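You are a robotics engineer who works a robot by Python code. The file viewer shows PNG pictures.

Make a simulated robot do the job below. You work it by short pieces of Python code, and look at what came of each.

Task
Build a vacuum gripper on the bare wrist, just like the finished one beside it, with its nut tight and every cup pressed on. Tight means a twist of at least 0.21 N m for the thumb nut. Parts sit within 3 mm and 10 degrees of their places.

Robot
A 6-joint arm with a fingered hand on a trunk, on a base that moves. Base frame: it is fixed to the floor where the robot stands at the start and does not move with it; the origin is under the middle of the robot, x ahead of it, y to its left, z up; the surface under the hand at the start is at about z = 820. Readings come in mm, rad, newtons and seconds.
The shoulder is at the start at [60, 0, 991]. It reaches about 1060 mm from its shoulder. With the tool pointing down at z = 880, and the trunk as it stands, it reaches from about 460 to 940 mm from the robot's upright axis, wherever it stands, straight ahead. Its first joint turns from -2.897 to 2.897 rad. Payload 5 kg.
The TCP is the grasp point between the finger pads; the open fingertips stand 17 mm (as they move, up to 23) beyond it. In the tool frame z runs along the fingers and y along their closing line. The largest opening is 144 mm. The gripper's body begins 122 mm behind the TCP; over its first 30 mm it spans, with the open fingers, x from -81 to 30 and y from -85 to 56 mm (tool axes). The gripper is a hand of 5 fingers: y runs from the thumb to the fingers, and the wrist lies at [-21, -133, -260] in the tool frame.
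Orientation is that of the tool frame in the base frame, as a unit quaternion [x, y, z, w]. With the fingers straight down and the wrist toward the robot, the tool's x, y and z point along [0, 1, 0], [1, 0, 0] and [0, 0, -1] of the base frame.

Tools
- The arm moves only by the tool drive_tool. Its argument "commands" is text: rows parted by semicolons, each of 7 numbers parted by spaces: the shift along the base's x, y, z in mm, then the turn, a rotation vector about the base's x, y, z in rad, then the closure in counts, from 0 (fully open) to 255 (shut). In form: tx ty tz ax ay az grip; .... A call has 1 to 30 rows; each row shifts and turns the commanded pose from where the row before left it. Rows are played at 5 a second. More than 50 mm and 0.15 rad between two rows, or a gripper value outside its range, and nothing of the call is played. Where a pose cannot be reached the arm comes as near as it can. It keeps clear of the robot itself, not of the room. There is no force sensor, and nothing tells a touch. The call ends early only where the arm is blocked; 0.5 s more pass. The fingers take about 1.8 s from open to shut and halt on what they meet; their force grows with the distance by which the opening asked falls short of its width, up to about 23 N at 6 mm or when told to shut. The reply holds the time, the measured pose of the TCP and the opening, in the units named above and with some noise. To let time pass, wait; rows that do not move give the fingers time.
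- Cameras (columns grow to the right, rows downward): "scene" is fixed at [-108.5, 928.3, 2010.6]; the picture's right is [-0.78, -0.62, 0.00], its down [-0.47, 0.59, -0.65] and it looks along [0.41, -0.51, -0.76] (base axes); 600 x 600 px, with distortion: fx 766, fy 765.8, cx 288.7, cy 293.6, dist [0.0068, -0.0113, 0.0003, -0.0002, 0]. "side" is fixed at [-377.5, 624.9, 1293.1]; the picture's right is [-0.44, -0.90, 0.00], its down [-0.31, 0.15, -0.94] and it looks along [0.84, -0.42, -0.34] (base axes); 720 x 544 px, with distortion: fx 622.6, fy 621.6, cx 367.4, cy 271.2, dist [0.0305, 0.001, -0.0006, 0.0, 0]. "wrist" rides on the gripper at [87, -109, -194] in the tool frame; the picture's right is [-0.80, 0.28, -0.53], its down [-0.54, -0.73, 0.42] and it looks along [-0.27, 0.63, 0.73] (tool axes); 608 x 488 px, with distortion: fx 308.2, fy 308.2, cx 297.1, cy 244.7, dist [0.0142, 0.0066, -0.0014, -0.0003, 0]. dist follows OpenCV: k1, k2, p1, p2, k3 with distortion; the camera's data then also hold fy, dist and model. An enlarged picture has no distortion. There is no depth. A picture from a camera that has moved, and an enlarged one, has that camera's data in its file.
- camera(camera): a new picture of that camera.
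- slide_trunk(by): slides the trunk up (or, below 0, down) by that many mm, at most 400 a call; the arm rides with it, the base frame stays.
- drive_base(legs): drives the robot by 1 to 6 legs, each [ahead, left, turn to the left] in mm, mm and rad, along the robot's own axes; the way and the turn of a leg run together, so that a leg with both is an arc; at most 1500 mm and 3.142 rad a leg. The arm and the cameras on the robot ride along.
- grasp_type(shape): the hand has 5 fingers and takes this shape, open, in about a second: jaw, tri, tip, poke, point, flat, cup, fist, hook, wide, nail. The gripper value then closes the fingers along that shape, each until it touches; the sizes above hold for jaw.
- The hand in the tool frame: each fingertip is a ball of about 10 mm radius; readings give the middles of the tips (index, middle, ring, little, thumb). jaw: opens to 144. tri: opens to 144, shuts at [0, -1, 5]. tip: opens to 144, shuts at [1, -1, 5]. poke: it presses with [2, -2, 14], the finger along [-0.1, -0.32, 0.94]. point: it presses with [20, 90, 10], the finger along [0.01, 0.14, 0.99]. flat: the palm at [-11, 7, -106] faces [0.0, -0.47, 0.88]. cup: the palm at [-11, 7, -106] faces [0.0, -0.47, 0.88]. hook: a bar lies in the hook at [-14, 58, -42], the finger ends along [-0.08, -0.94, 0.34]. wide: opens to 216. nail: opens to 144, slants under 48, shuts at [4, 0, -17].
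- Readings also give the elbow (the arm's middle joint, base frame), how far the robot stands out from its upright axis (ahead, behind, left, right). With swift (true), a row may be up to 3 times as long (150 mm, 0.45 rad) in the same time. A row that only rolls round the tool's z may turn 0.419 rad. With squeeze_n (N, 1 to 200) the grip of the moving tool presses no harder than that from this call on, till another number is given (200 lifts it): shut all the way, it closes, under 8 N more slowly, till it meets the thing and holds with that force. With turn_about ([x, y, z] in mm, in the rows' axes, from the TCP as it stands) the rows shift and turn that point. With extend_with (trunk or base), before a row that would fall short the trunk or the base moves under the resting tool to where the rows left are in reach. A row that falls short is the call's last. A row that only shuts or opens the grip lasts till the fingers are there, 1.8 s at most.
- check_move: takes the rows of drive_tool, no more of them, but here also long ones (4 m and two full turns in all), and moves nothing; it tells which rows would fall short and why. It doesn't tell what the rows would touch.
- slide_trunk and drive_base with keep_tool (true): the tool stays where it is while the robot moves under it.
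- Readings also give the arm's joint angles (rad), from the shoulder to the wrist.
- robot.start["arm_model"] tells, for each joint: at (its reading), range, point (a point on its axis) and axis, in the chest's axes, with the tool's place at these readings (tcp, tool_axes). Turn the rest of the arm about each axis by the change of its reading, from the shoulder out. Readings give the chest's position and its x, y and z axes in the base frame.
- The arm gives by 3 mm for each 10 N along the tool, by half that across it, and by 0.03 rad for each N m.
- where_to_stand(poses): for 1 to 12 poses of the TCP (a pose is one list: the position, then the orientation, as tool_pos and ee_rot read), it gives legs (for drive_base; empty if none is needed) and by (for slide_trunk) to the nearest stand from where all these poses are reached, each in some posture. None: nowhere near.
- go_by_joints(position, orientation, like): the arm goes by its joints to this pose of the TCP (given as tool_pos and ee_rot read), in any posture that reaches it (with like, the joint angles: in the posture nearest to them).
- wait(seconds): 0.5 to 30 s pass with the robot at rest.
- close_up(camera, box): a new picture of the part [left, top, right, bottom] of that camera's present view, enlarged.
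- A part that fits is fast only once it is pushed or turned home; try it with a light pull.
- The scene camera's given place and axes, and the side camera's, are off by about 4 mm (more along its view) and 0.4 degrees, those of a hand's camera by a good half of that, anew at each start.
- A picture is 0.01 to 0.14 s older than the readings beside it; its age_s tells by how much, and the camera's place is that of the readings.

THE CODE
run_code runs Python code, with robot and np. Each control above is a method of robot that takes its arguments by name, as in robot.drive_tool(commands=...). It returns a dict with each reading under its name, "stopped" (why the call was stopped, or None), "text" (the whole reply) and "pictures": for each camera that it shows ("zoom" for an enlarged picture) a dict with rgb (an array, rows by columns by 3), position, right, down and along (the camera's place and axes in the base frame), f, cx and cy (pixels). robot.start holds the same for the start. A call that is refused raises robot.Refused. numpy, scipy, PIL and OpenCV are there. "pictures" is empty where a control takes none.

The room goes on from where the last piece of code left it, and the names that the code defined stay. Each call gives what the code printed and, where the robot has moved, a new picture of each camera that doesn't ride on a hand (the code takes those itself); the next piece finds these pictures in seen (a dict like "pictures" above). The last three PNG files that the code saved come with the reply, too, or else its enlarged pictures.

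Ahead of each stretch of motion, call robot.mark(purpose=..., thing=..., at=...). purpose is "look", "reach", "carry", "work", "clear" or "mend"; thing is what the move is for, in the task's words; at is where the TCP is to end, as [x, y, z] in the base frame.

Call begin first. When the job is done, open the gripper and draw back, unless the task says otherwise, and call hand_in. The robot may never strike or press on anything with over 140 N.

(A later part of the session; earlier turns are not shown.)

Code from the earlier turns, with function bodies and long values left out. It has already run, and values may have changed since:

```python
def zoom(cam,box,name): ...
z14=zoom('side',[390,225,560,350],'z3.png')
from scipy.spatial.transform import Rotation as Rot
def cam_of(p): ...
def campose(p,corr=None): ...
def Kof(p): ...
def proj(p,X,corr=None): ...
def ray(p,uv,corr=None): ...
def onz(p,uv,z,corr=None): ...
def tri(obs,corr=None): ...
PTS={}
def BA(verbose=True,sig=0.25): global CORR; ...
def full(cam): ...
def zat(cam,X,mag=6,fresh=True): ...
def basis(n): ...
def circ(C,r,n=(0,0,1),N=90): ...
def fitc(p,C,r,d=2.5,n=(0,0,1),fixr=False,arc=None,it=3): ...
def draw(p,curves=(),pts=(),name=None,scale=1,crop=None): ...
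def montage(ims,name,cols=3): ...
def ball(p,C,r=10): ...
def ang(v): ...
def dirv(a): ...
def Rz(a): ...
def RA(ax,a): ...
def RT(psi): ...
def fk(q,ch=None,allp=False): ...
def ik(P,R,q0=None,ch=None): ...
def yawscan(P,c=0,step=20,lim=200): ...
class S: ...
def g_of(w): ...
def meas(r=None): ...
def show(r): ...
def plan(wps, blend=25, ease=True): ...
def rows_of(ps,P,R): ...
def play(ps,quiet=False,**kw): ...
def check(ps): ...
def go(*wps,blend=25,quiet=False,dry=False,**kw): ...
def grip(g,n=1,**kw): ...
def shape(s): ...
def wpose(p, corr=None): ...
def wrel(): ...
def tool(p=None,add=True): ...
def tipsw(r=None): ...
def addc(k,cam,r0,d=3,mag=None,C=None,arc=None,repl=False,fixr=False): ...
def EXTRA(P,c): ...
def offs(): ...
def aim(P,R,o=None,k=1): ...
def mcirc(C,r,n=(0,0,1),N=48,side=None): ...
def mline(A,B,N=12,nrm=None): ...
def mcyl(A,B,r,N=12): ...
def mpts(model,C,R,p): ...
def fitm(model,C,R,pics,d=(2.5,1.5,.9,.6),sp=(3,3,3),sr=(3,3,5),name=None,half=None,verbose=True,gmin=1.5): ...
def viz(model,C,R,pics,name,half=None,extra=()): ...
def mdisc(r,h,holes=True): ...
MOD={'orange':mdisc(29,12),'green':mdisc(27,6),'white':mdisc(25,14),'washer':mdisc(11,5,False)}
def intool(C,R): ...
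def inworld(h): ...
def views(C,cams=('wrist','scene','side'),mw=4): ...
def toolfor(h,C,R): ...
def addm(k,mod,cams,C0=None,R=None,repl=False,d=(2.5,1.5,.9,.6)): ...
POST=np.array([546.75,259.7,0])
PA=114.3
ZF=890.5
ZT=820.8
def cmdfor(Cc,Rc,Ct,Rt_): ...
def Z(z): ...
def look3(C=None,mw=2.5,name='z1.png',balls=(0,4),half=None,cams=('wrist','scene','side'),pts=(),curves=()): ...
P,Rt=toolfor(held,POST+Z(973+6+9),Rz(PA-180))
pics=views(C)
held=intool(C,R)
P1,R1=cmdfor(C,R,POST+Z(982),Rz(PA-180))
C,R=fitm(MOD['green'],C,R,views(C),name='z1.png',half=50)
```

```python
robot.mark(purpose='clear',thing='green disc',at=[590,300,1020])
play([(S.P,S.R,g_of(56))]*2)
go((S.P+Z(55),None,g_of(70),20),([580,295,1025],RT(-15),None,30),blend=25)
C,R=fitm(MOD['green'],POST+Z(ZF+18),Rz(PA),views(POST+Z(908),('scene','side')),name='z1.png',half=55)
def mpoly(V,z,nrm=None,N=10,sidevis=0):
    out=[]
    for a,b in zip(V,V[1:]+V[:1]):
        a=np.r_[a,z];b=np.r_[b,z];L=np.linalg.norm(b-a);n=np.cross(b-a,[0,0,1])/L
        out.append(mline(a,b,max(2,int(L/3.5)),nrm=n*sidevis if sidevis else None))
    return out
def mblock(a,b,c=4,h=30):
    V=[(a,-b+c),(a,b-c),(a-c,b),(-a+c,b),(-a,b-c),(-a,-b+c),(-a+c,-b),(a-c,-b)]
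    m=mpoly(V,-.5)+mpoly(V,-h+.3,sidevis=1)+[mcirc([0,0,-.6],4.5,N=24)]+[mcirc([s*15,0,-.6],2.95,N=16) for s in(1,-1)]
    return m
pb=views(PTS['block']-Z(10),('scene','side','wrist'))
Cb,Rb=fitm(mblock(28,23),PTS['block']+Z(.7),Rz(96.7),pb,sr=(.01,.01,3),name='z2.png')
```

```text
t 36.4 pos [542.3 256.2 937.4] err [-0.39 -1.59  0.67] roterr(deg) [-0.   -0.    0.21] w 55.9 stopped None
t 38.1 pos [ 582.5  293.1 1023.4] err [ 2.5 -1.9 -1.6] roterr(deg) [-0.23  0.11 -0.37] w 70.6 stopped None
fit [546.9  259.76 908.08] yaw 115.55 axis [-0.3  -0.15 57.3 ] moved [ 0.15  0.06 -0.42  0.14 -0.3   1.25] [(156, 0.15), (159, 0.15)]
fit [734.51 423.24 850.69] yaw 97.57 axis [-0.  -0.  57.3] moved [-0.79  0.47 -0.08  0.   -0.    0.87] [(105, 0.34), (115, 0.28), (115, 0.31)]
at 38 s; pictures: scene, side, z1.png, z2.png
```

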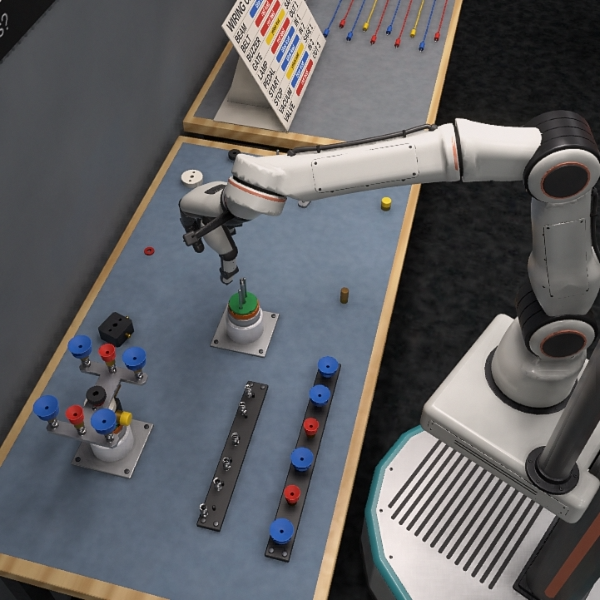

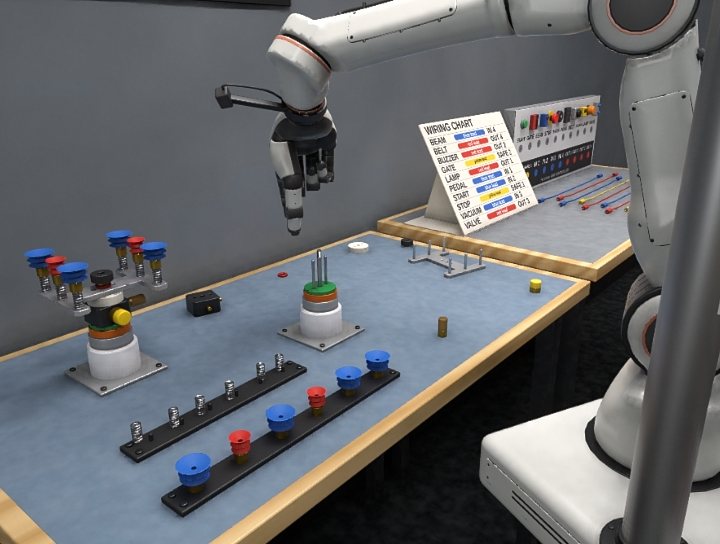

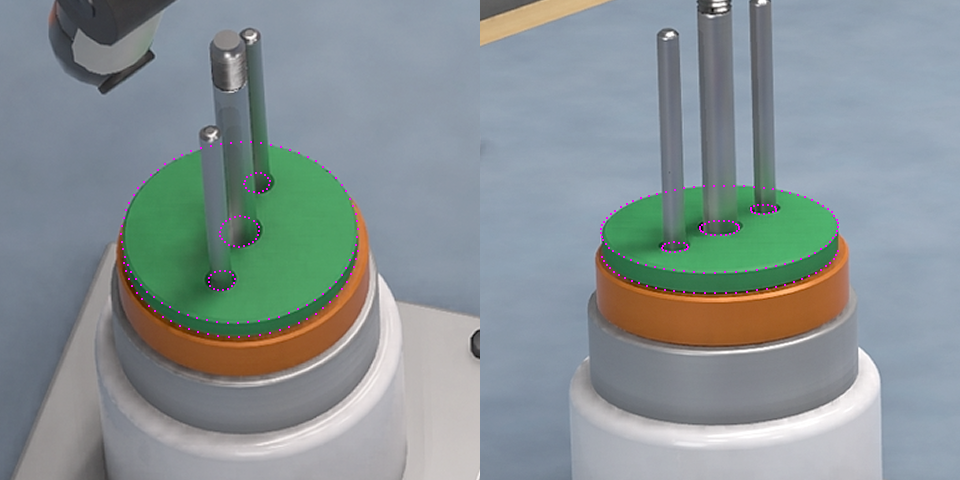

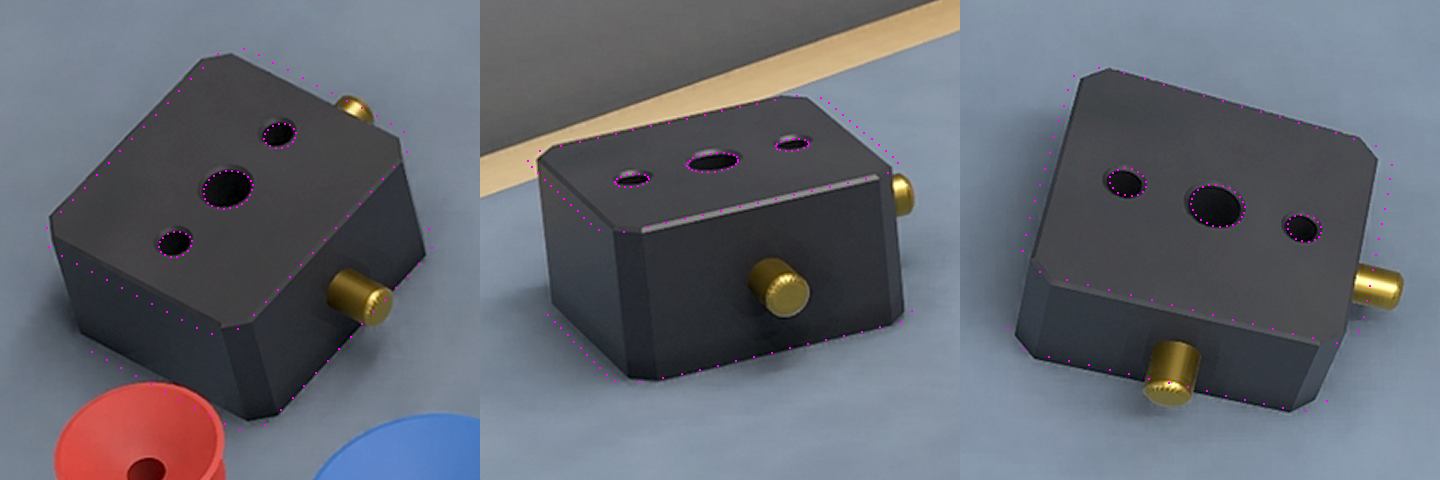

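```python
def mblock2(a=26,b=23.5,c=3.5,h=30,L=10,rs=4):
    m=mblock(a,b,c,h)
    m+=[mcyl([0,b+.5,-15],[0,b+L-1,-15],rs,5),mcirc([0,b+L-.8,-15],rs,n=(0,1,0),N=20),mcyl([-a-.5,0,-15],[-a-L+1,0,-15],rs,5),mcirc([-a-L+.8,0,-15],rs,n=(1,0,0),N=20,side=-1)]
    return m
for a,b in[(26,23),(26,24),(26,23.5),(25.5,23.5)]:
    Cb,Rb=fitm(mblock(a,b,3.5),PTS['block']+Z(.7),Rz(96.7),pb,sr=(.01,.01,3),d=(1.5,.9,.6))
viz(mblock2(26,24,4),Cb,Rb,pb,'z1.png')
Yg=tri([(z14,(617,245)),(robot.start['pictures']['scene'],(386,200))])[0];print(Yg,PTS['sil'])
def mcan(r,h,hb=None): return [mcirc([0,0,-1.2],r-.3,N=36,side=-1),mcirc([0,0,-h+.3],r,N=36,side=1),mcyl([0,0,-2],[0,0,-h+1],r,10)]
py=views(Yg-Z(12),('scene','side'));psl=views(PTS['sil']-Z(15),('scene','side'))
Cy,Ry=fitm(mcan(11,24),[Yg[0],Yg[1],ZT+24],np.eye(3),py,sr=(.01,.01,.01),sp=(4,4,.3))
Cs,Rs=fitm(mcan(7,33),[*PTS['sil'][:2],ZT+33],np.eye(3),psl,sr=(.01,.01,.01),sp=(4,4,.3))
montage(viz(mcan(11,24),Cy,Ry,py,None,25)+viz(mcan(7,33),Cs,Rs,psl,None,25),'z2.png',4)
```

```text
fit [734.52 423.38 851.01] yaw 97.77 axis [-0.  -0.  57.3] moved [-0.78  0.6   0.24  0.   -0.    1.07] [(122, 0.2), (137, 0.25), (119, 0.25)]
fit [735.05 423.26 850.65] yaw 97.91 axis [ 0.  -0.  57.3] moved [-0.25  0.48 -0.12  0.    0.    1.21] [(133, 0.11), (137, 0.19), (106, 0.29)]
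fit [734.9  423.24 850.63] yaw 97.96 axis [-0.  -0.  57.3] moved [-0.4   0.47 -0.14  0.   -0.    1.26] [(133, 0.19), (137, 0.24), (116, 0.21)]
fit [734.6  423.37 850.9 ] yaw 97.98 axis [-0.   0.  57.3] moved [-0.7   0.6   0.13 -0.   -0.    1.28] [(136, 0.27), (137, 0.21), (122, 0.2)]
[ 533.17 -205.08  842.77] [442.27  76.1  853.32]
fit [ 531.61 -204.31  844.69] yaw -0.00 axis [-0.   0.  57.3] moved [-1.56  0.77 -0.11 -0.   -0.   -0.  ] [(54, 0.08), (55, 0.15)]
fit [443.    76.4  854.04] yaw -0.00 axis [-0.  -0.  57.3] moved [ 0.73  0.3   0.24  0.   -0.   -0.  ] [(44, 0.16), (49, 0.18)]
at 38 s; pictures: z1.png, z2.png
```

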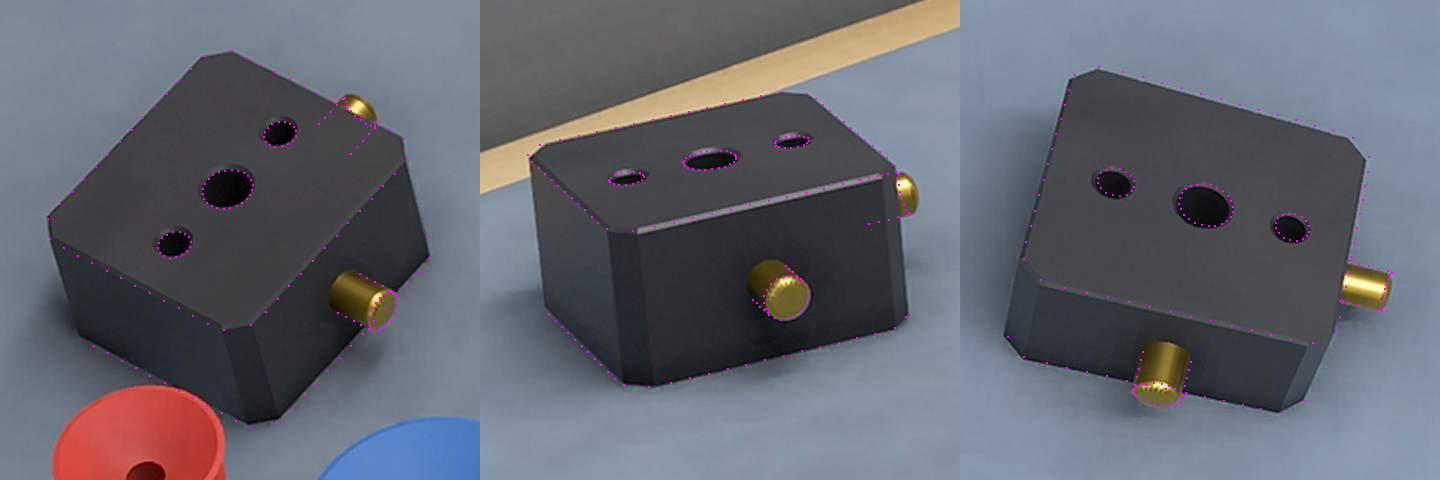

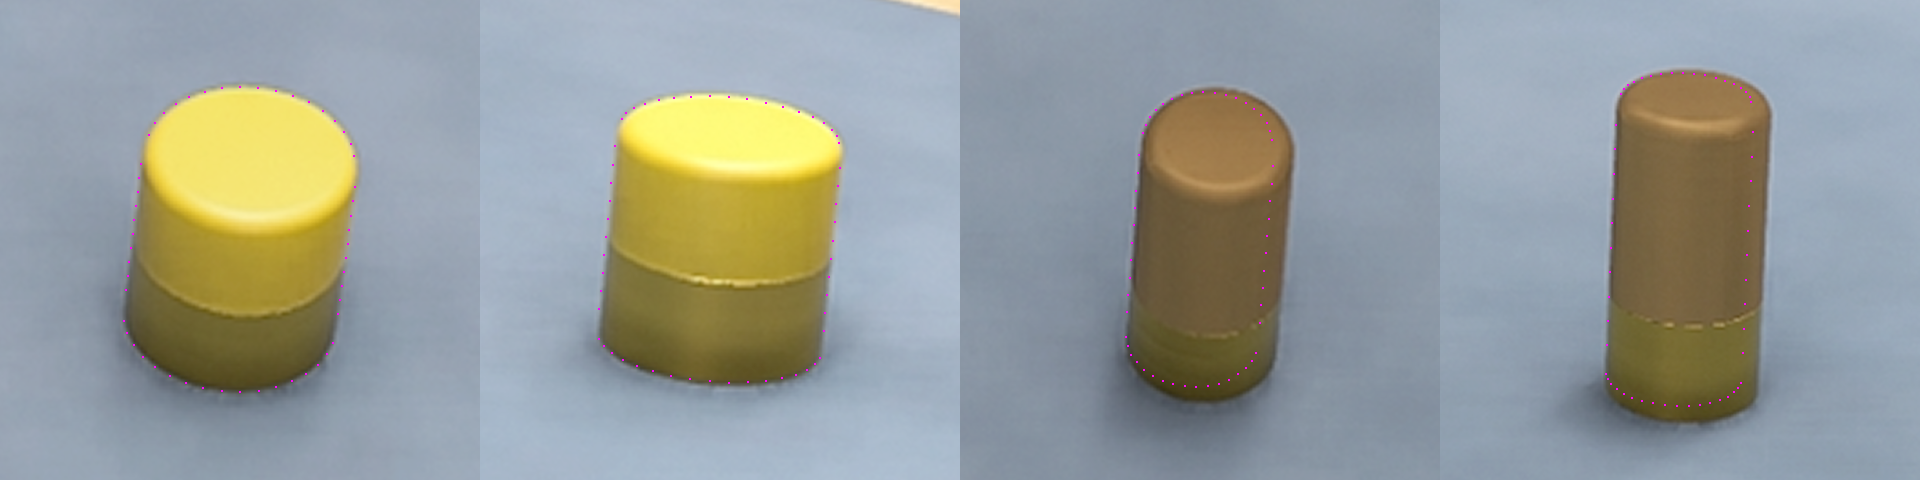

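```python
MOD['block']=mblock2(26,24,3.8,rs=3.9)
Cb,Rb=fitm(MOD['block'],[735,423.2,850.7],Rz(97.9),pb[:2],sr=(.01,.01,3),d=(1.2,.8,.6))
psi=ang(Rb[:,0])-90
tg=Cb-RT(psi)@np.array([-11,-0.8,0]);tg[2]=851.2
robot.mark(purpose='reach',thing='black block',at=list(tg))
shape('tri')
r=go((tg+[-35,-25,95],RT(psi-3),g_of(78),42),(tg+Z(32),RT(psi),None,25),blend=45)
```

```text
fit [735.34 423.15 850.45] yaw 98.35 axis [-0.  -0.  57.3] moved [ 0.34 -0.05 -0.25  0.   -0.    0.45] [(176, 0.12), (184, 0.18)]
t 39.0 pos [ 582.3  293.4 1023.4] err [ 2.3 -1.6 -1.6] roterr(deg) [-0.18 -0.14 -0.37] w 133.3 stopped None
[[11.6, 80.3, 5.6], [-12.7, 73.1, 5.5], [-35.9, -10.5, -79.0], [-50.6, -11.2, -88.2], [-0.2, -81.4, 2.8]]
t 41.9 pos [734.1 432.9 883.8] err [-0.43 -1.25  0.6 ] roterr(deg) [ 0.  0. -0.] w 76.6 stopped None
at 42 s; pictures: scene, side
```

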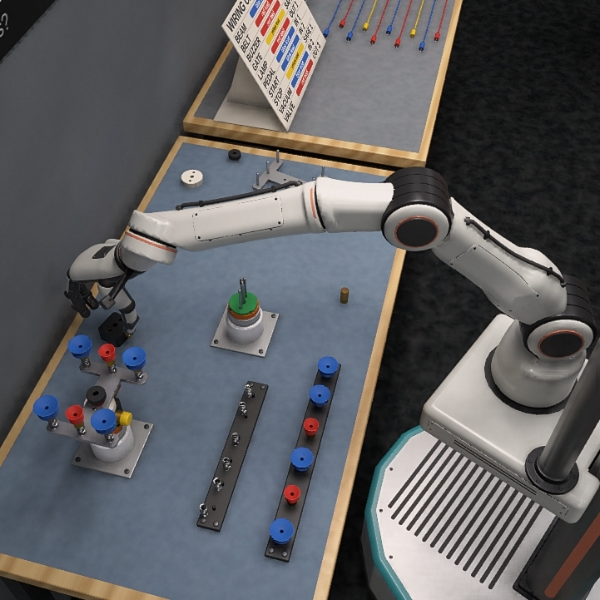

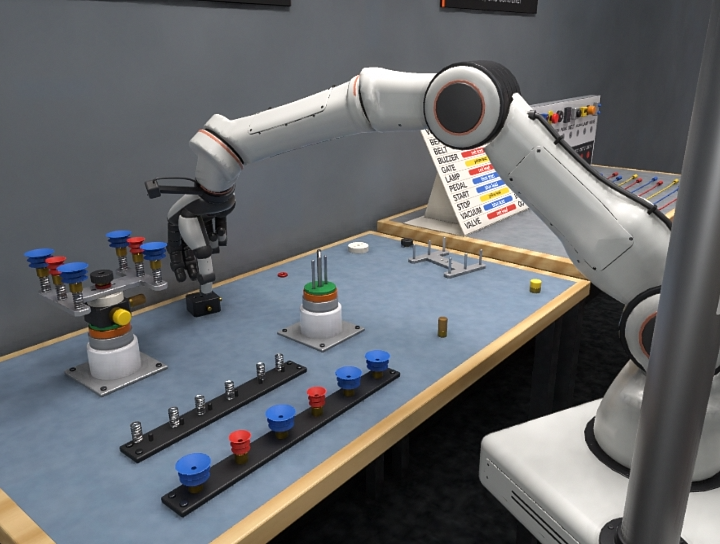

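```python
print(offs(),S.last['fingertips'])
pics=views(Cb-Z(10))
Cw,Rw=fitm(MOD['block'],Cb,Rb,pics[:1],sp=(3,3,.02),sr=(.01,.01,3),d=(2,1.2,.8,.6))
viz(MOD['block'],Cb,Rb,pics,'z1.png',60);
```

```text
(array([-0.26, -1.98, -0.36]), array([-0.,  0.,  0.])) [[12.1, 47.8, 5.5], [-12.4, 48.1, 5.9], [-34.7, -9.7, -78.7], [-52.0, -12.0, -88.2], [-0.6, -48.7, 4.2]]
fit [735.04 422.79 850.45] yaw 98.22 axis [-0.  -0.  57.3] moved [-0.3  -0.36 -0.   -0.    0.   -0.13] [(163, 0.16)]
at 42 s; pictures: z1.png
```

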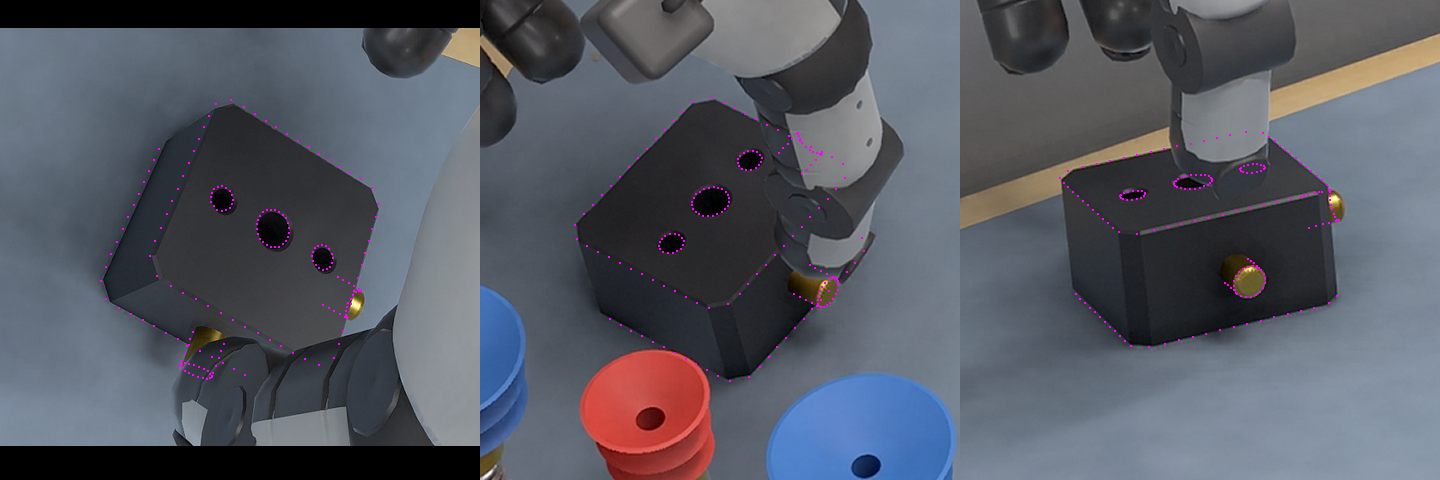

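```python
tg=(Cb+Cw)/2-RT(psi)@np.array([-10.8,-0.8,0]);tg[2]=851.3
P,R=aim(tg,RT(psi),(offs()[0]*[1,1,0],np.zeros(3)))
go((P+Z(12),R,None,12),(P,None,None,7),blend=5)
print(offs())
grip(255,4,squeeze_n=18);print(S.last['fingertips'])
```

```text
t 43.4 pos [734.7 436.3 851.8] err [0.04 0.56 0.5 ] roterr(deg) [ 0.  0. -0.] w 77.4 stopped None
(array([-2.36,  1.23,  0.92]), array([-0.,  0.,  0.]))
t 46.8 pos [734.4 436.1 851.9] err [-0.26  0.36  0.6 ] roterr(deg) [ 0.  0. -0.] w 39.9 stopped None
[[12.8, 27.6, 5.7], [-12.3, 29.0, 5.5], [-36.3, -6.8, -93.2], [-52.3, -8.0, -100.1], [-0.4, -35.4, 3.7]]
at 47 s; pictures: scene, side
```

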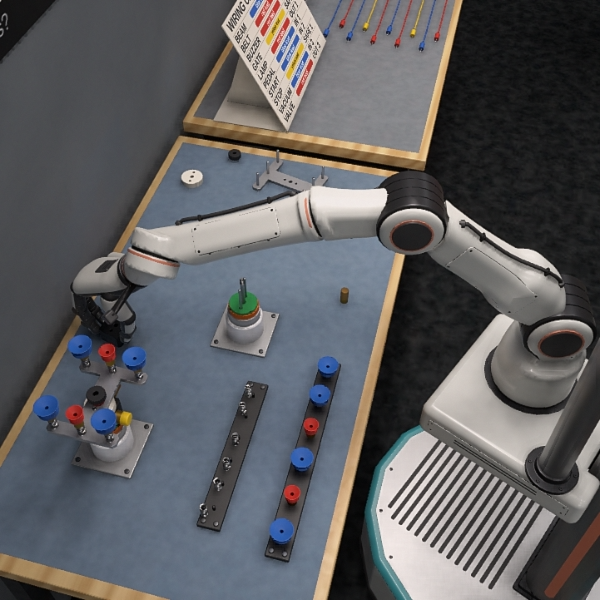

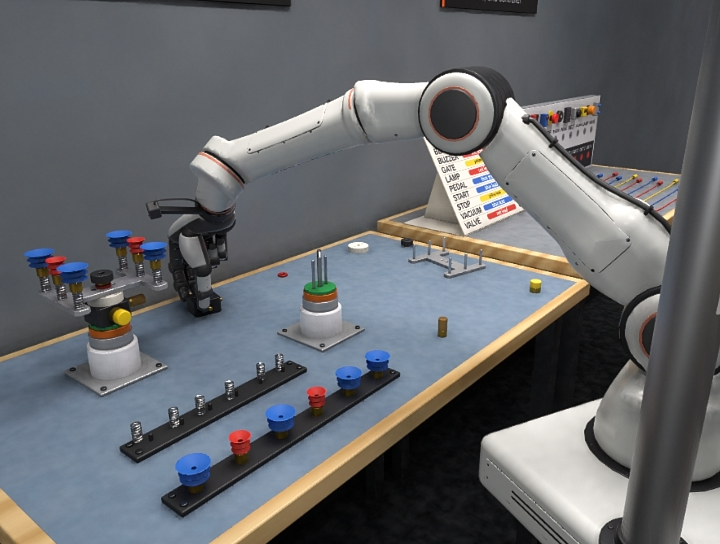

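```python
C,R=fitm(MOD['block'],Cb,Rb,views(Cb-Z(10)),sp=(3,3,1),sr=(2,2,4),name='z1.png',half=55)
held=intool(C,R);print(held[0],offs())
```

```text
fit [733.45 422.43 850.74] yaw 99.14 axis [ 0.49 -0.21 57.3 ] moved [-1.89 -0.72  0.28  0.22  0.49  0.79] [(109, 0.19), (135, 0.21), (142, 0.17)]
[-14.39  -0.73   1.54] (array([-2.58,  1.03,  0.97]), array([-0.,  0., -0.]))
at 47 s; pictures: z1.png
```

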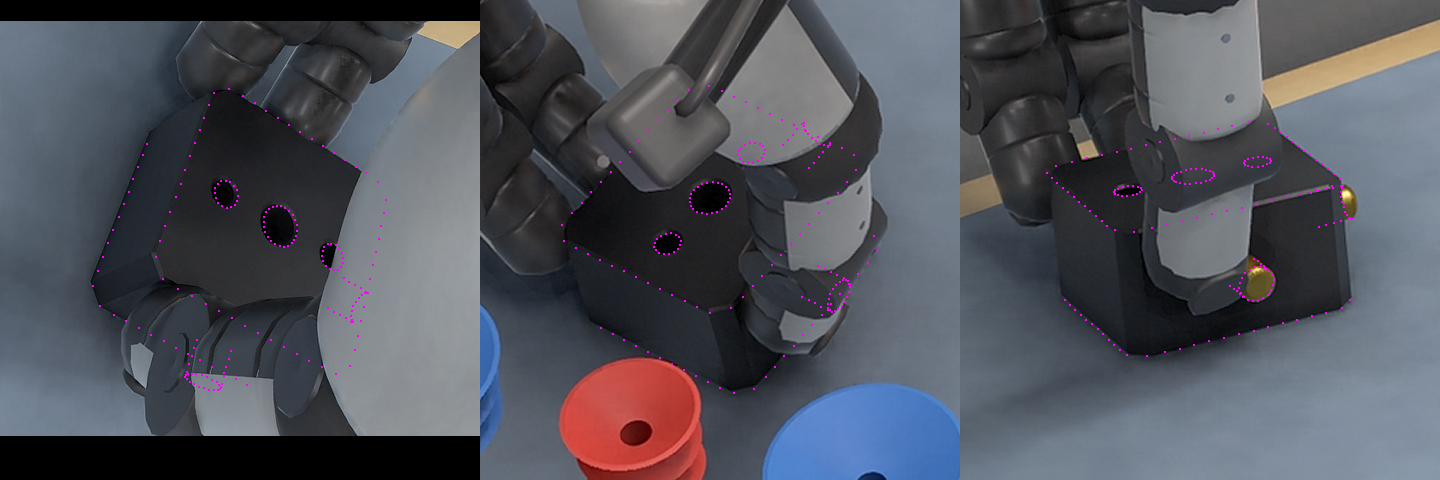

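```python
robot.mark(purpose='carry',thing='black block',at=[547,260,940])
go((S.P+Z(8),None,None,4),(S.P+Z(30),None,None,10))
C,R=inworld(held);C,R=fitm(MOD['block'],C,R,views(C-Z(10)),sp=(3,3,3),sr=(5,5,4),name='z1.png',half=55)
h2=intool(C,R);print(h2[0],np.degrees(Rot.from_matrix(h2[1]@held[1].T).as_rotvec()),S.last['fingertips'])
```

```text
t 48.4 pos [733.6 435.9 882.1] err [-1.06  0.16  0.8 ] roterr(deg) [ 0.  0. -0.] w 39.8 stopped None
fit [733.98 422.64 880.91] yaw 99.54 axis [ 0.4  -1.04 57.29] moved [-0.26  0.71  0.34  0.8  -0.15  0.39] [(120, 0.28), (130, 0.22), (135, 0.18)]
[-13.63  -0.89   1.21] [-0.26  0.77 -0.39] [[12.8, 27.6, 5.7], [-12.3, 29.0, 5.5], [-36.3, -6.8, -93.2], [-52.3, -8.0, -100.1], [-0.4, -34.4, 2.9]]
at 48 s; pictures: scene, side, z1.png
```

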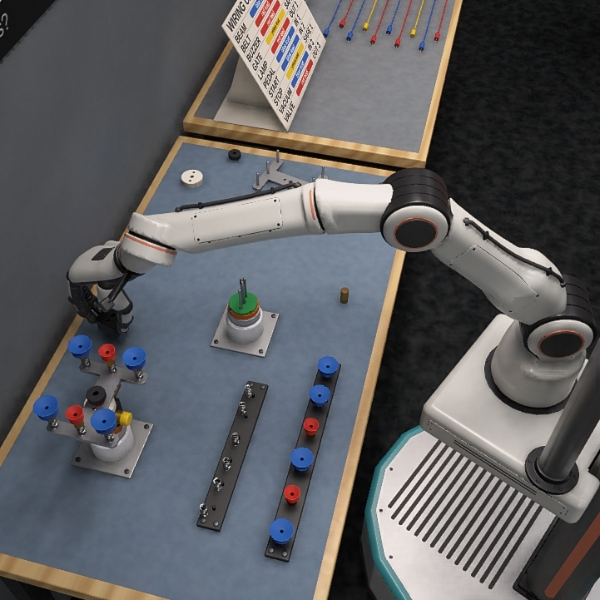

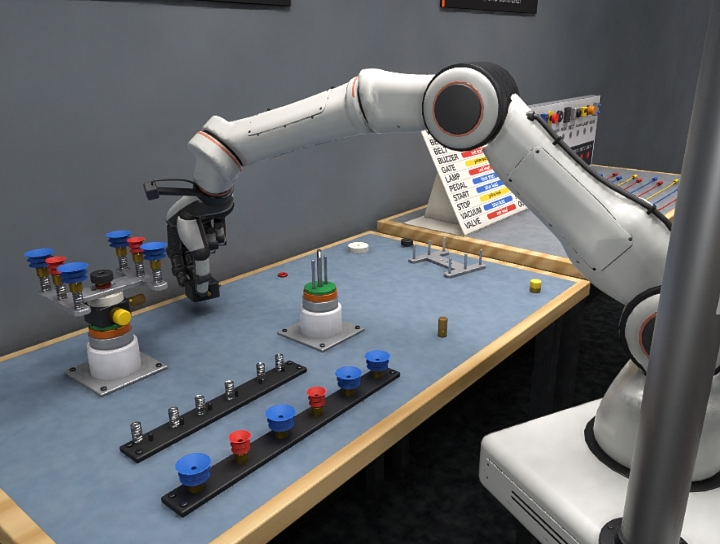

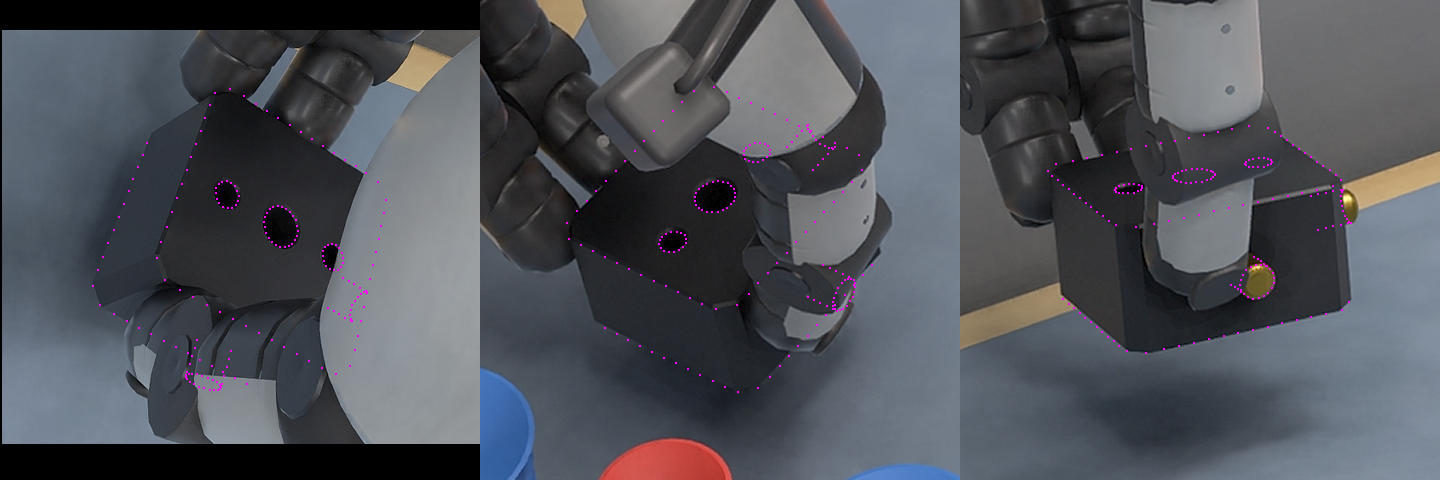

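```python
held=h2
P,Rt=toolfor(held,POST+Z(973+30+9),Rz(PA));print(P,ang(Rt[:,1]),Rt[:,2])
go((S.P+[-15,-20,95],None,None,30),(P+[45,40,18],Rz(-3)@Rt,None,40),(P,Rt,None,20),blend=40)
print(S.last['fingertips'])
```

```text
[ 542.21  272.61 1012.96] 23.115235749698478 [ 0.01 -0.02 -1.  ]
t 51.2 pos [ 543.   271.2 1013.4] err [ 0.79 -1.41  0.44] roterr(deg) [-0.08  0.15 -0.11] w 39.8 stopped None
[[12.8, 27.6, 5.7], [-12.3, 29.0, 5.5], [-36.3, -6.8, -93.2], [-52.3, -8.0, -100.1], [-0.4, -34.4, 2.9]]
at 51 s; pictures: scene, side
```

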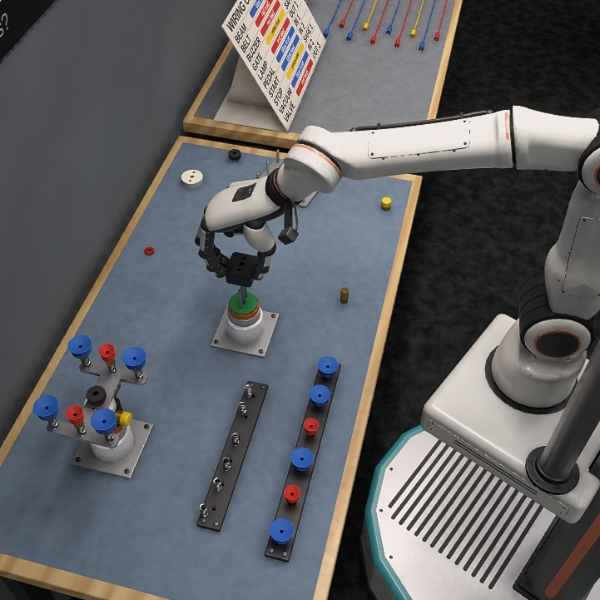

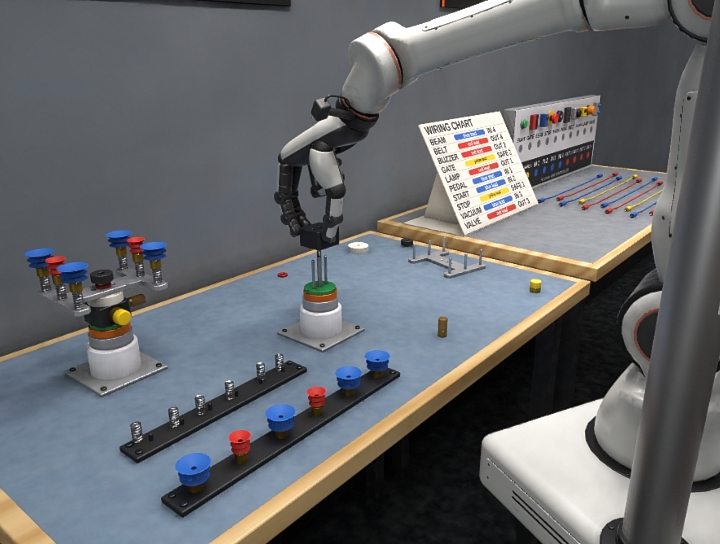

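```python
C,R=inworld(held);print(C,offs());pics=views(C-Z(12))
for p in pics: fitm(MOD['block'],C,R,[p],sp=(3,3,.5),sr=(2,2,5))
C,R=fitm(MOD['block'],C,R,pics,name='z1.png',half=55)
```

```text
[ 545.35  258.05 1012.32] (array([-1.36, -1.64,  0.32]), array([-0.,  0., -0.]))
fit [ 545.17  258.29 1012.2 ] yaw 113.26 axis [ 0.75  0.63 57.29] moved [-0.19  0.24 -0.12 -0.56  0.6  -0.88] [(120, 0.06)]
fit [ 545.84  258.07 1012.28] yaw 113.29 axis [ 0.4  -0.08 57.3 ] moved [ 0.49  0.02 -0.04  0.15  0.26 -0.84] [(149, 0.11)]
fit [ 547.01  257.83 1012.42] yaw 114.00 axis [ 0.35 -0.32 57.3 ] moved [ 1.66 -0.22  0.09  0.4   0.21 -0.13] [(141, 0.17)]
fit [ 545.22  258.51 1012.97] yaw 113.58 axis [ 0.29 -0.09 57.3 ] moved [-0.14  0.46  0.65  0.16  0.15 -0.55] [(121, 0.25), (146, 0.15), (144, 0.19)]
at 51 s; pictures: z1.png
```

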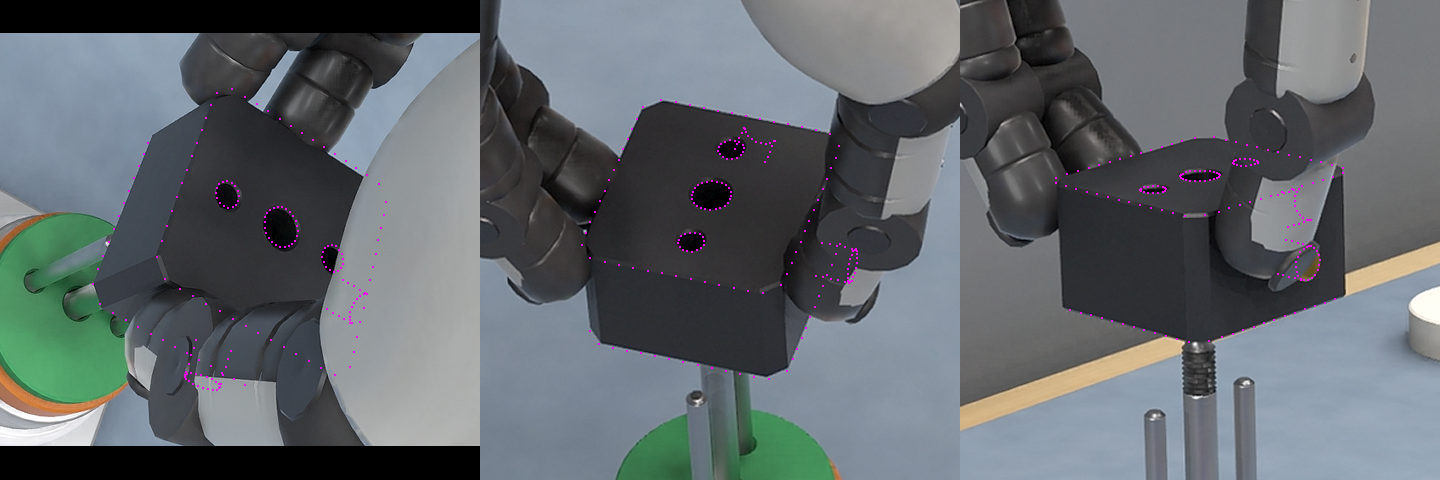

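```python
held=intool(C,R)
def err_part(Ct,Rt_,off=np.zeros(3)):
    C,R=inworld(held);return (C+R@off)-(np.array(Ct)+Rt_@off),np.degrees(Rot.from_matrix(R@Rt_.T).as_rotvec())
def step_to(Ct,Rt_,v=4,k=1.,kr=1.,pre=None,**kw):
    C,R=inworld(held)
    Rn=Rot.from_rotvec(kr*Rot.from_matrix(Rt_@R.T).as_rotvec()).as_matrix()@R
    Ct2=np.array(Ct,float);P1,R1=cmdfor(C,R,Ct2,Rn)
    if pre is not None: go((P1+pre,R1,None,v),(P1,None,None,v),blend=2,quiet=True,**kw)
    else: go((P1,R1,None,v),quiet=True,**kw)
    e=err_part(Ct,Rt_);print('t',S.last['t'],'part err',e[0],e[1],'offs',offs()[0],'w',S.last['grip_width']);return e
e=step_to(POST+Z(1005),Rz(PA),3,pre=Z(4))
if np.linalg.norm(e[0][:2])<1.3:
    e=step_to(POST+Z(992),Rz(PA),4)
C,R=inworld(held);C,R=fitm(MOD['block'],C,R,views(C-Z(12)),name='z1.png',half=55)
```

```text
t 52.4 part err [-0.86  2.55  0.62] [0.39 0.04 0.22] offs [-2.24  0.88  1.02] w 39.9
fit [ 547.26  259.95 1004.5 ] yaw 113.85 axis [ 0.18 -0.13 57.3 ] moved [ 1.36 -2.3  -1.12 -0.27  0.14 -0.67] [(72, 0.3), (148, 0.13), (145, 0.16)]
at 52 s; pictures: scene, side, z1.png
```

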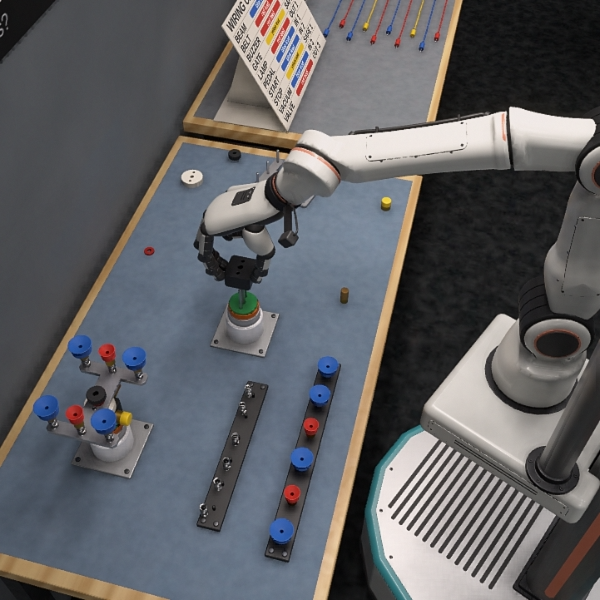

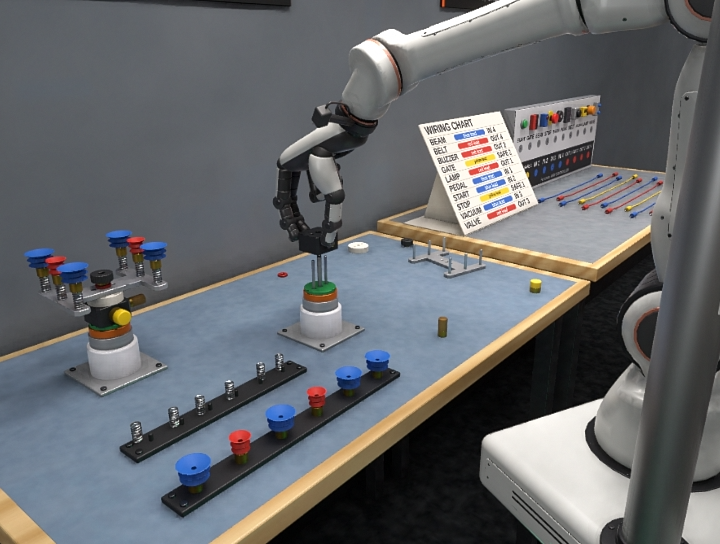

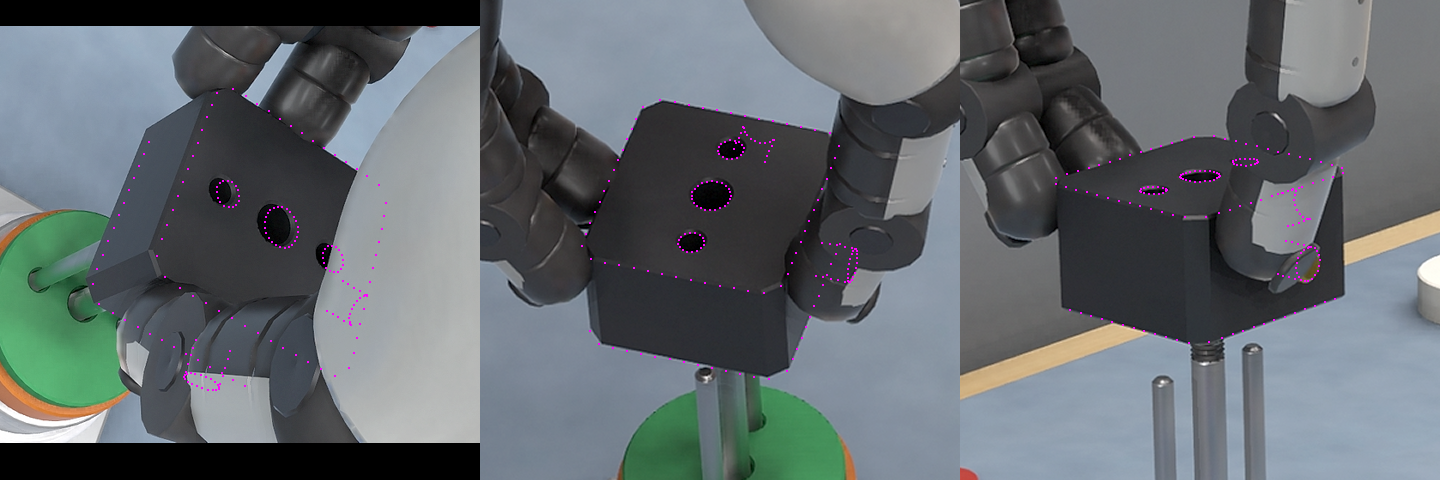

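```python
print(offs(),S.last['tool_pos'],S.P)
for k in('b1','b2','b3','mb2','mb3'):
    p=zat('wrist',PTS[k],5);Cx,_=fitm(MOD['bolt'],PTS[k],np.eye(3),[p],sp=(4,4,.01),sr=(.01,.01,.01),verbose=False,d=(3.5,2.5,1.5,.9,.6));print(k,Cx-PTS[k],p['position'])
for P,R_,g,r in S.log: print(r['t'],np.array(r['tool_pos'])-P,r['chest position'],r['robot x, y, heading'],np.array(r['chest axes'])[2]*1000)
```

```text
(array([-2.24,  0.88,  1.02]), array([0.01, 0.  , 0.  ])) [543.2, 273.8, 1005.5] [ 543.56  273.76 1004.96]
b1 [-1.19  2.   -0.  ] [ 404.7  311.  1198. ]
b2 [-1.32  1.81 -0.  ] [ 404.7  311.  1198. ]
b3 [-1.16  1.76 -0.  ] [ 404.7  311.  1198. ]
mb2 [0. 0. 0.] [ 404.7  311.  1198. ]
mb3 [-1.65  2.71 -0.  ] [ 404.7  311.  1198. ]
3.5 [-1.2 -2.3  1. ] [1.2, 0.8, 991.0] [2.2, -0.1, 0.002] [   1.3    1.1 1000. ]
5.8 [ 0.39 -0.9   0.15] [1.1, 0.8, 991.1] [2.2, -0.1, 0.002] [   1.2    1.1 1000. ]
6.5 [ 0.69 -1.    0.25] [1.2, 0.8, 990.9] [2.2, -0.1, 0.002] [   1.3    1.1 1000. ]
11.3 [0.4  2.53 0.89] [0.7, 0.6, 990.9] [2.2, -0.1, 0.002] [   0.8    0.9 1000. ]
13.0 [1.33 0.47 6.59] [0.2, 1.4, 991.3] [2.2, -0.0, 0.002] [   0.3    1.  1000. ]
14.0 [ 2.08 -0.29 -1.71] [0.7, 1.5, 990.9] [2.2, -0.1, 0.002] [   0.8    1.2 1000. ]
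15.9 [ 1.58 -0.99 -0.71] [0.6, 1.2, 991.1] [2.2, -0.1, 0.002] [   0.7    0.9 1000. ]
17.3 [ 0.8 -2.9 -0.7] [0.7, 1.2, 991.1] [2.2, -0.1, 0.002] [   0.8    0.9 1000. ]
21.7 [ 2.3 -0.6 -2.9] [2.1, 0.2, 990.0] [2.2, -0.1, 0.002] [   1.9    0.6 1000. ]
22.9 [ 1.52 -0.68 -2.05] [2.1, 0.1, 990.1] [2.2, -0.1, 0.002] [   1.9    0.5 1000. ]
24.9 [ 0.5  -0.92 -0.02] [2.1, 0.1, 990.1] [2.2, -0.1, 0.002] [   1.9    0.5 1000. ]
27.0 [-0.8  -1.72 -0.62] [2.0, 0.1, 990.1] [2.2, -0.1, 0.002] [   1.8    0.5 1000. ]
28.9 [0.   0.28 0.28] [2.1, 0.1, 990.0] [2.2, -0.1, 0.002] [   1.9    0.5 1000. ]
32.4 [ 1.68 -1.11  0.05] [0.6, 1.0, 990.8] [2.2, -0.1, 0.002] [   0.6    1.1 1000. ]
34.7 [-0.09 -1.39  0.77] [0.7, 1.2, 990.7] [2.2, -0.1, 0.002] [   0.7    1.2 1000. ]
36.4 [-0.39 -1.59  0.67] [0.6, 1.1, 990.8] [2.2, -0.1, 0.002] [   0.6    1.2 1000. ]
38.1 [ 2.5 -1.9 -1.6] [0.8, 1.1, 990.7] [2.2, -0.1, 0.002] [   0.8    1.2 1000. ]
41.9 [-0.43 -1.25  0.6 ] [0.8, 2.4, 990.9] [2.2, -0.1, 0.002] [   1.4    1.7 1000. ]
43.4 [0.04 0.56 0.5 ] [0.8, 2.5, 991.0] [2.2, -0.1, 0.002] [   1.4    1.7 1000. ]
46.8 [-0.26  0.36  0.6 ] [0.8, 2.5, 990.9] [2.2, -0.1, 0.002] [   1.4    1.7 1000. ]
48.4 [-1.06  0.16  0.8 ] [0.9, 2.5, 990.9] [2.2, -0.1, 0.002] [   1.5    1.7 1000. ]
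51.2 [ 0.79 -1.41  0.44] [-0.1, 0.6, 989.9] [2.2, -0.1, 0.002] [   0.7    1.  1000. ]
52.4 [-0.36  0.04  0.54] [-0.2, 0.6, 989.9] [2.2, -0.1, 0.002] [   0.6    1.  1000. ]
at 52 s; pictures: 335_zoom.png, 337_zoom.png, 339_zoom.png
```

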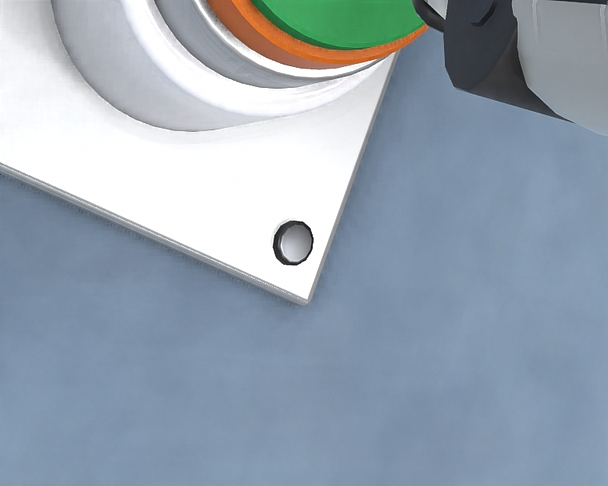

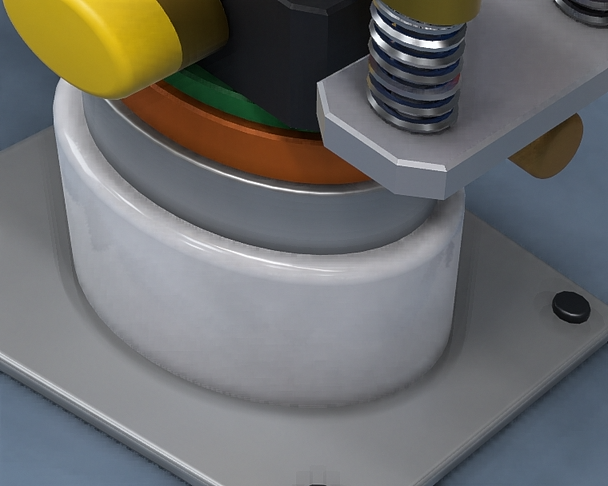

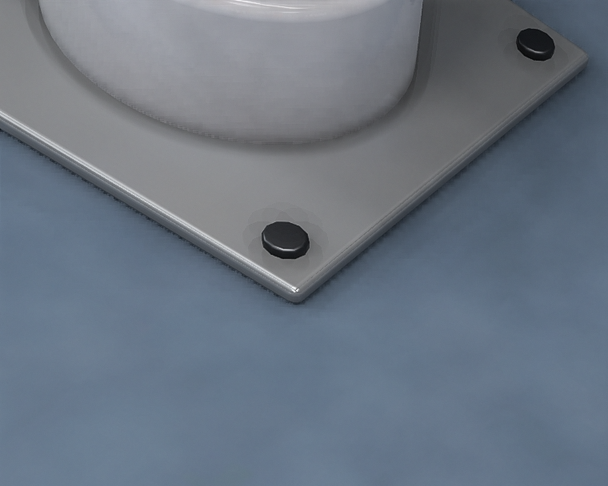

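```python
r=robot.wait(seconds=.5);S.last=r;show(r);print(r['joint angles'],fk(np.array(r['joint angles']),np.array(r['chest position']))[0]);print(offs())
for k in('b1','b2','b3'):
    p=zat('wrist',PTS[k],5);Cx,_=fitm(MOD['bolt'],PTS[k],np.eye(3),[p],sp=(4,4,.01),sr=(.01,.01,.01),verbose=False,d=(3.5,2.5,1.5,.9,.6));print(k,Cx-PTS[k],p['position'])
C,R=fitm(MOD['block'],C,R,views(C-Z(12),('scene','side')),name='z1.png',half=55)
```

```text
t 52.9 pos [ 543.3  273.6 1005.7] err [-0.26 -0.16  0.74] roterr(deg) [ 0.26 -0.   -0.  ] w 39.9 stopped None
[-0.506, -0.072, 0.0, 1.937, -0.305, 0.73, -0.031] [ 541.79  272.97 1005.19]
(array([-2.14,  0.69,  1.29]), array([0.01, 0.  , 0.  ]))
b1 [-1.25  2.02 -0.  ] [ 404.7  310.8 1198.2]
b2 [-1.42  1.8  -0.  ] [ 404.7  310.8 1198.2]
b3 [-1.24  1.71 -0.  ] [ 404.7  310.8 1198.2]
fit [ 547.04  260.15 1004.67] yaw 114.05 axis [-0.01 -0.46 57.3 ] moved [-0.22  0.2   0.18  0.33 -0.19  0.2 ] [(155, 0.15), (147, 0.22)]
at 53 s; pictures: scene, side, z1.png
```

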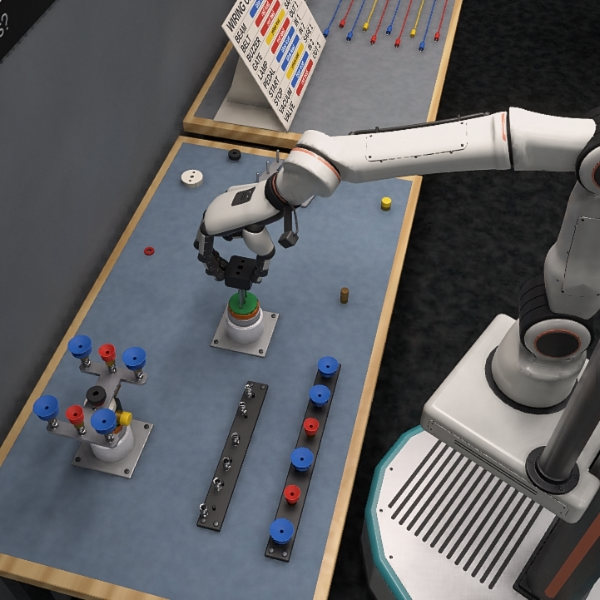

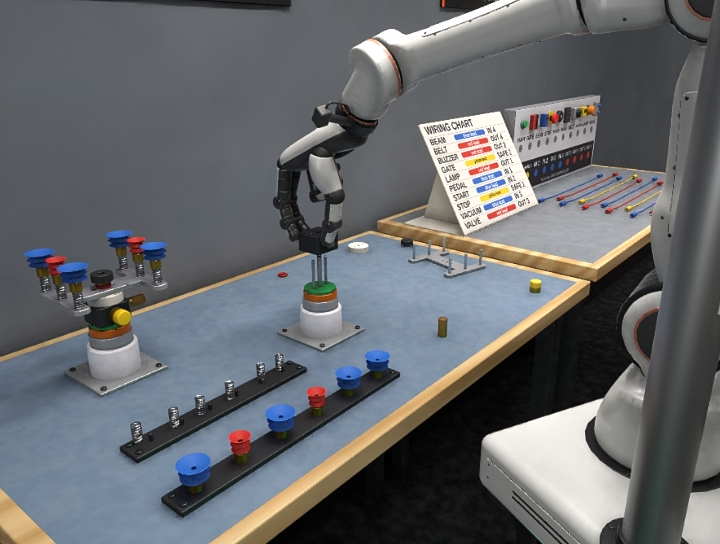

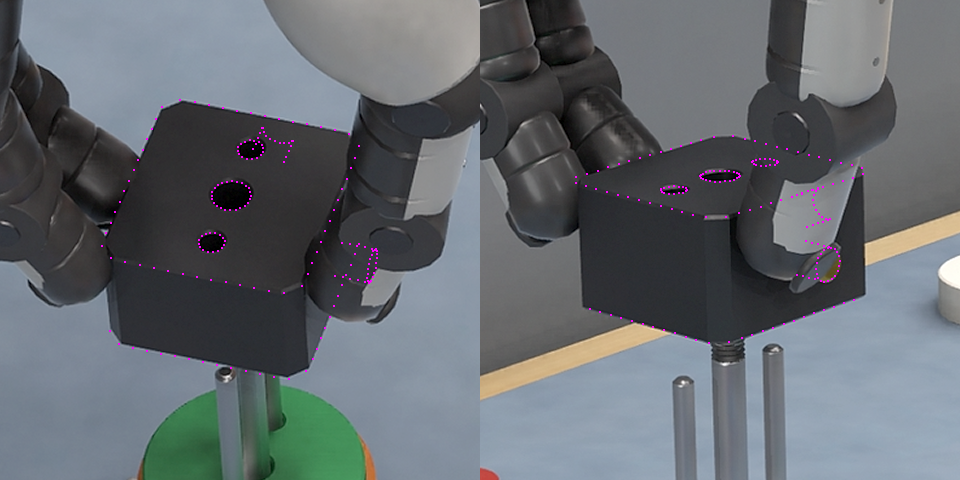

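```python
P1,R1=cmdfor(C,R,POST+Z(1001),Rz(PA))
go((P1,R1,None,3),(P1-Z(22),None,None,5),blend=1)
e=meas()[0]-S.P
if e[2]<2.2:
    go((P1-Z(61.5),None,None,8))
C,R=fitm(MOD['block'],POST+Z(1001-(P1[2]-S.P[2])),Rz(PA),views(POST+Z(930),('scene','side')),name='z1.png',half=55)
print(S.last['fingertips'])
```

```text
t 54.7 pos [541.5 273.7 979.9] err [-1.71  0.41  0.73] roterr(deg) [ 0.11  0.11 -0.01] w 39.9 stopped None
t 56.3 pos [542.4 272.2 940.3] err [-0.81 -1.09  0.63] roterr(deg) [0.11 0.11 0.09] w 39.9 stopped None
fit [545.96 259.39 940.25] yaw 114.88 axis [-0.19 -1.16 57.29] moved [-0.79 -0.31  0.75  1.16 -0.2   0.57] [(138, 0.28), (142, 0.19)]
[[13.1, 27.5, 6.8], [-11.4, 29.5, 5.0], [-35.3, -6.1, -93.4], [-53.2, -7.3, -100.8], [-0.4, -34.4, 2.9]]
at 56 s; pictures: scene, side, z1.png
```

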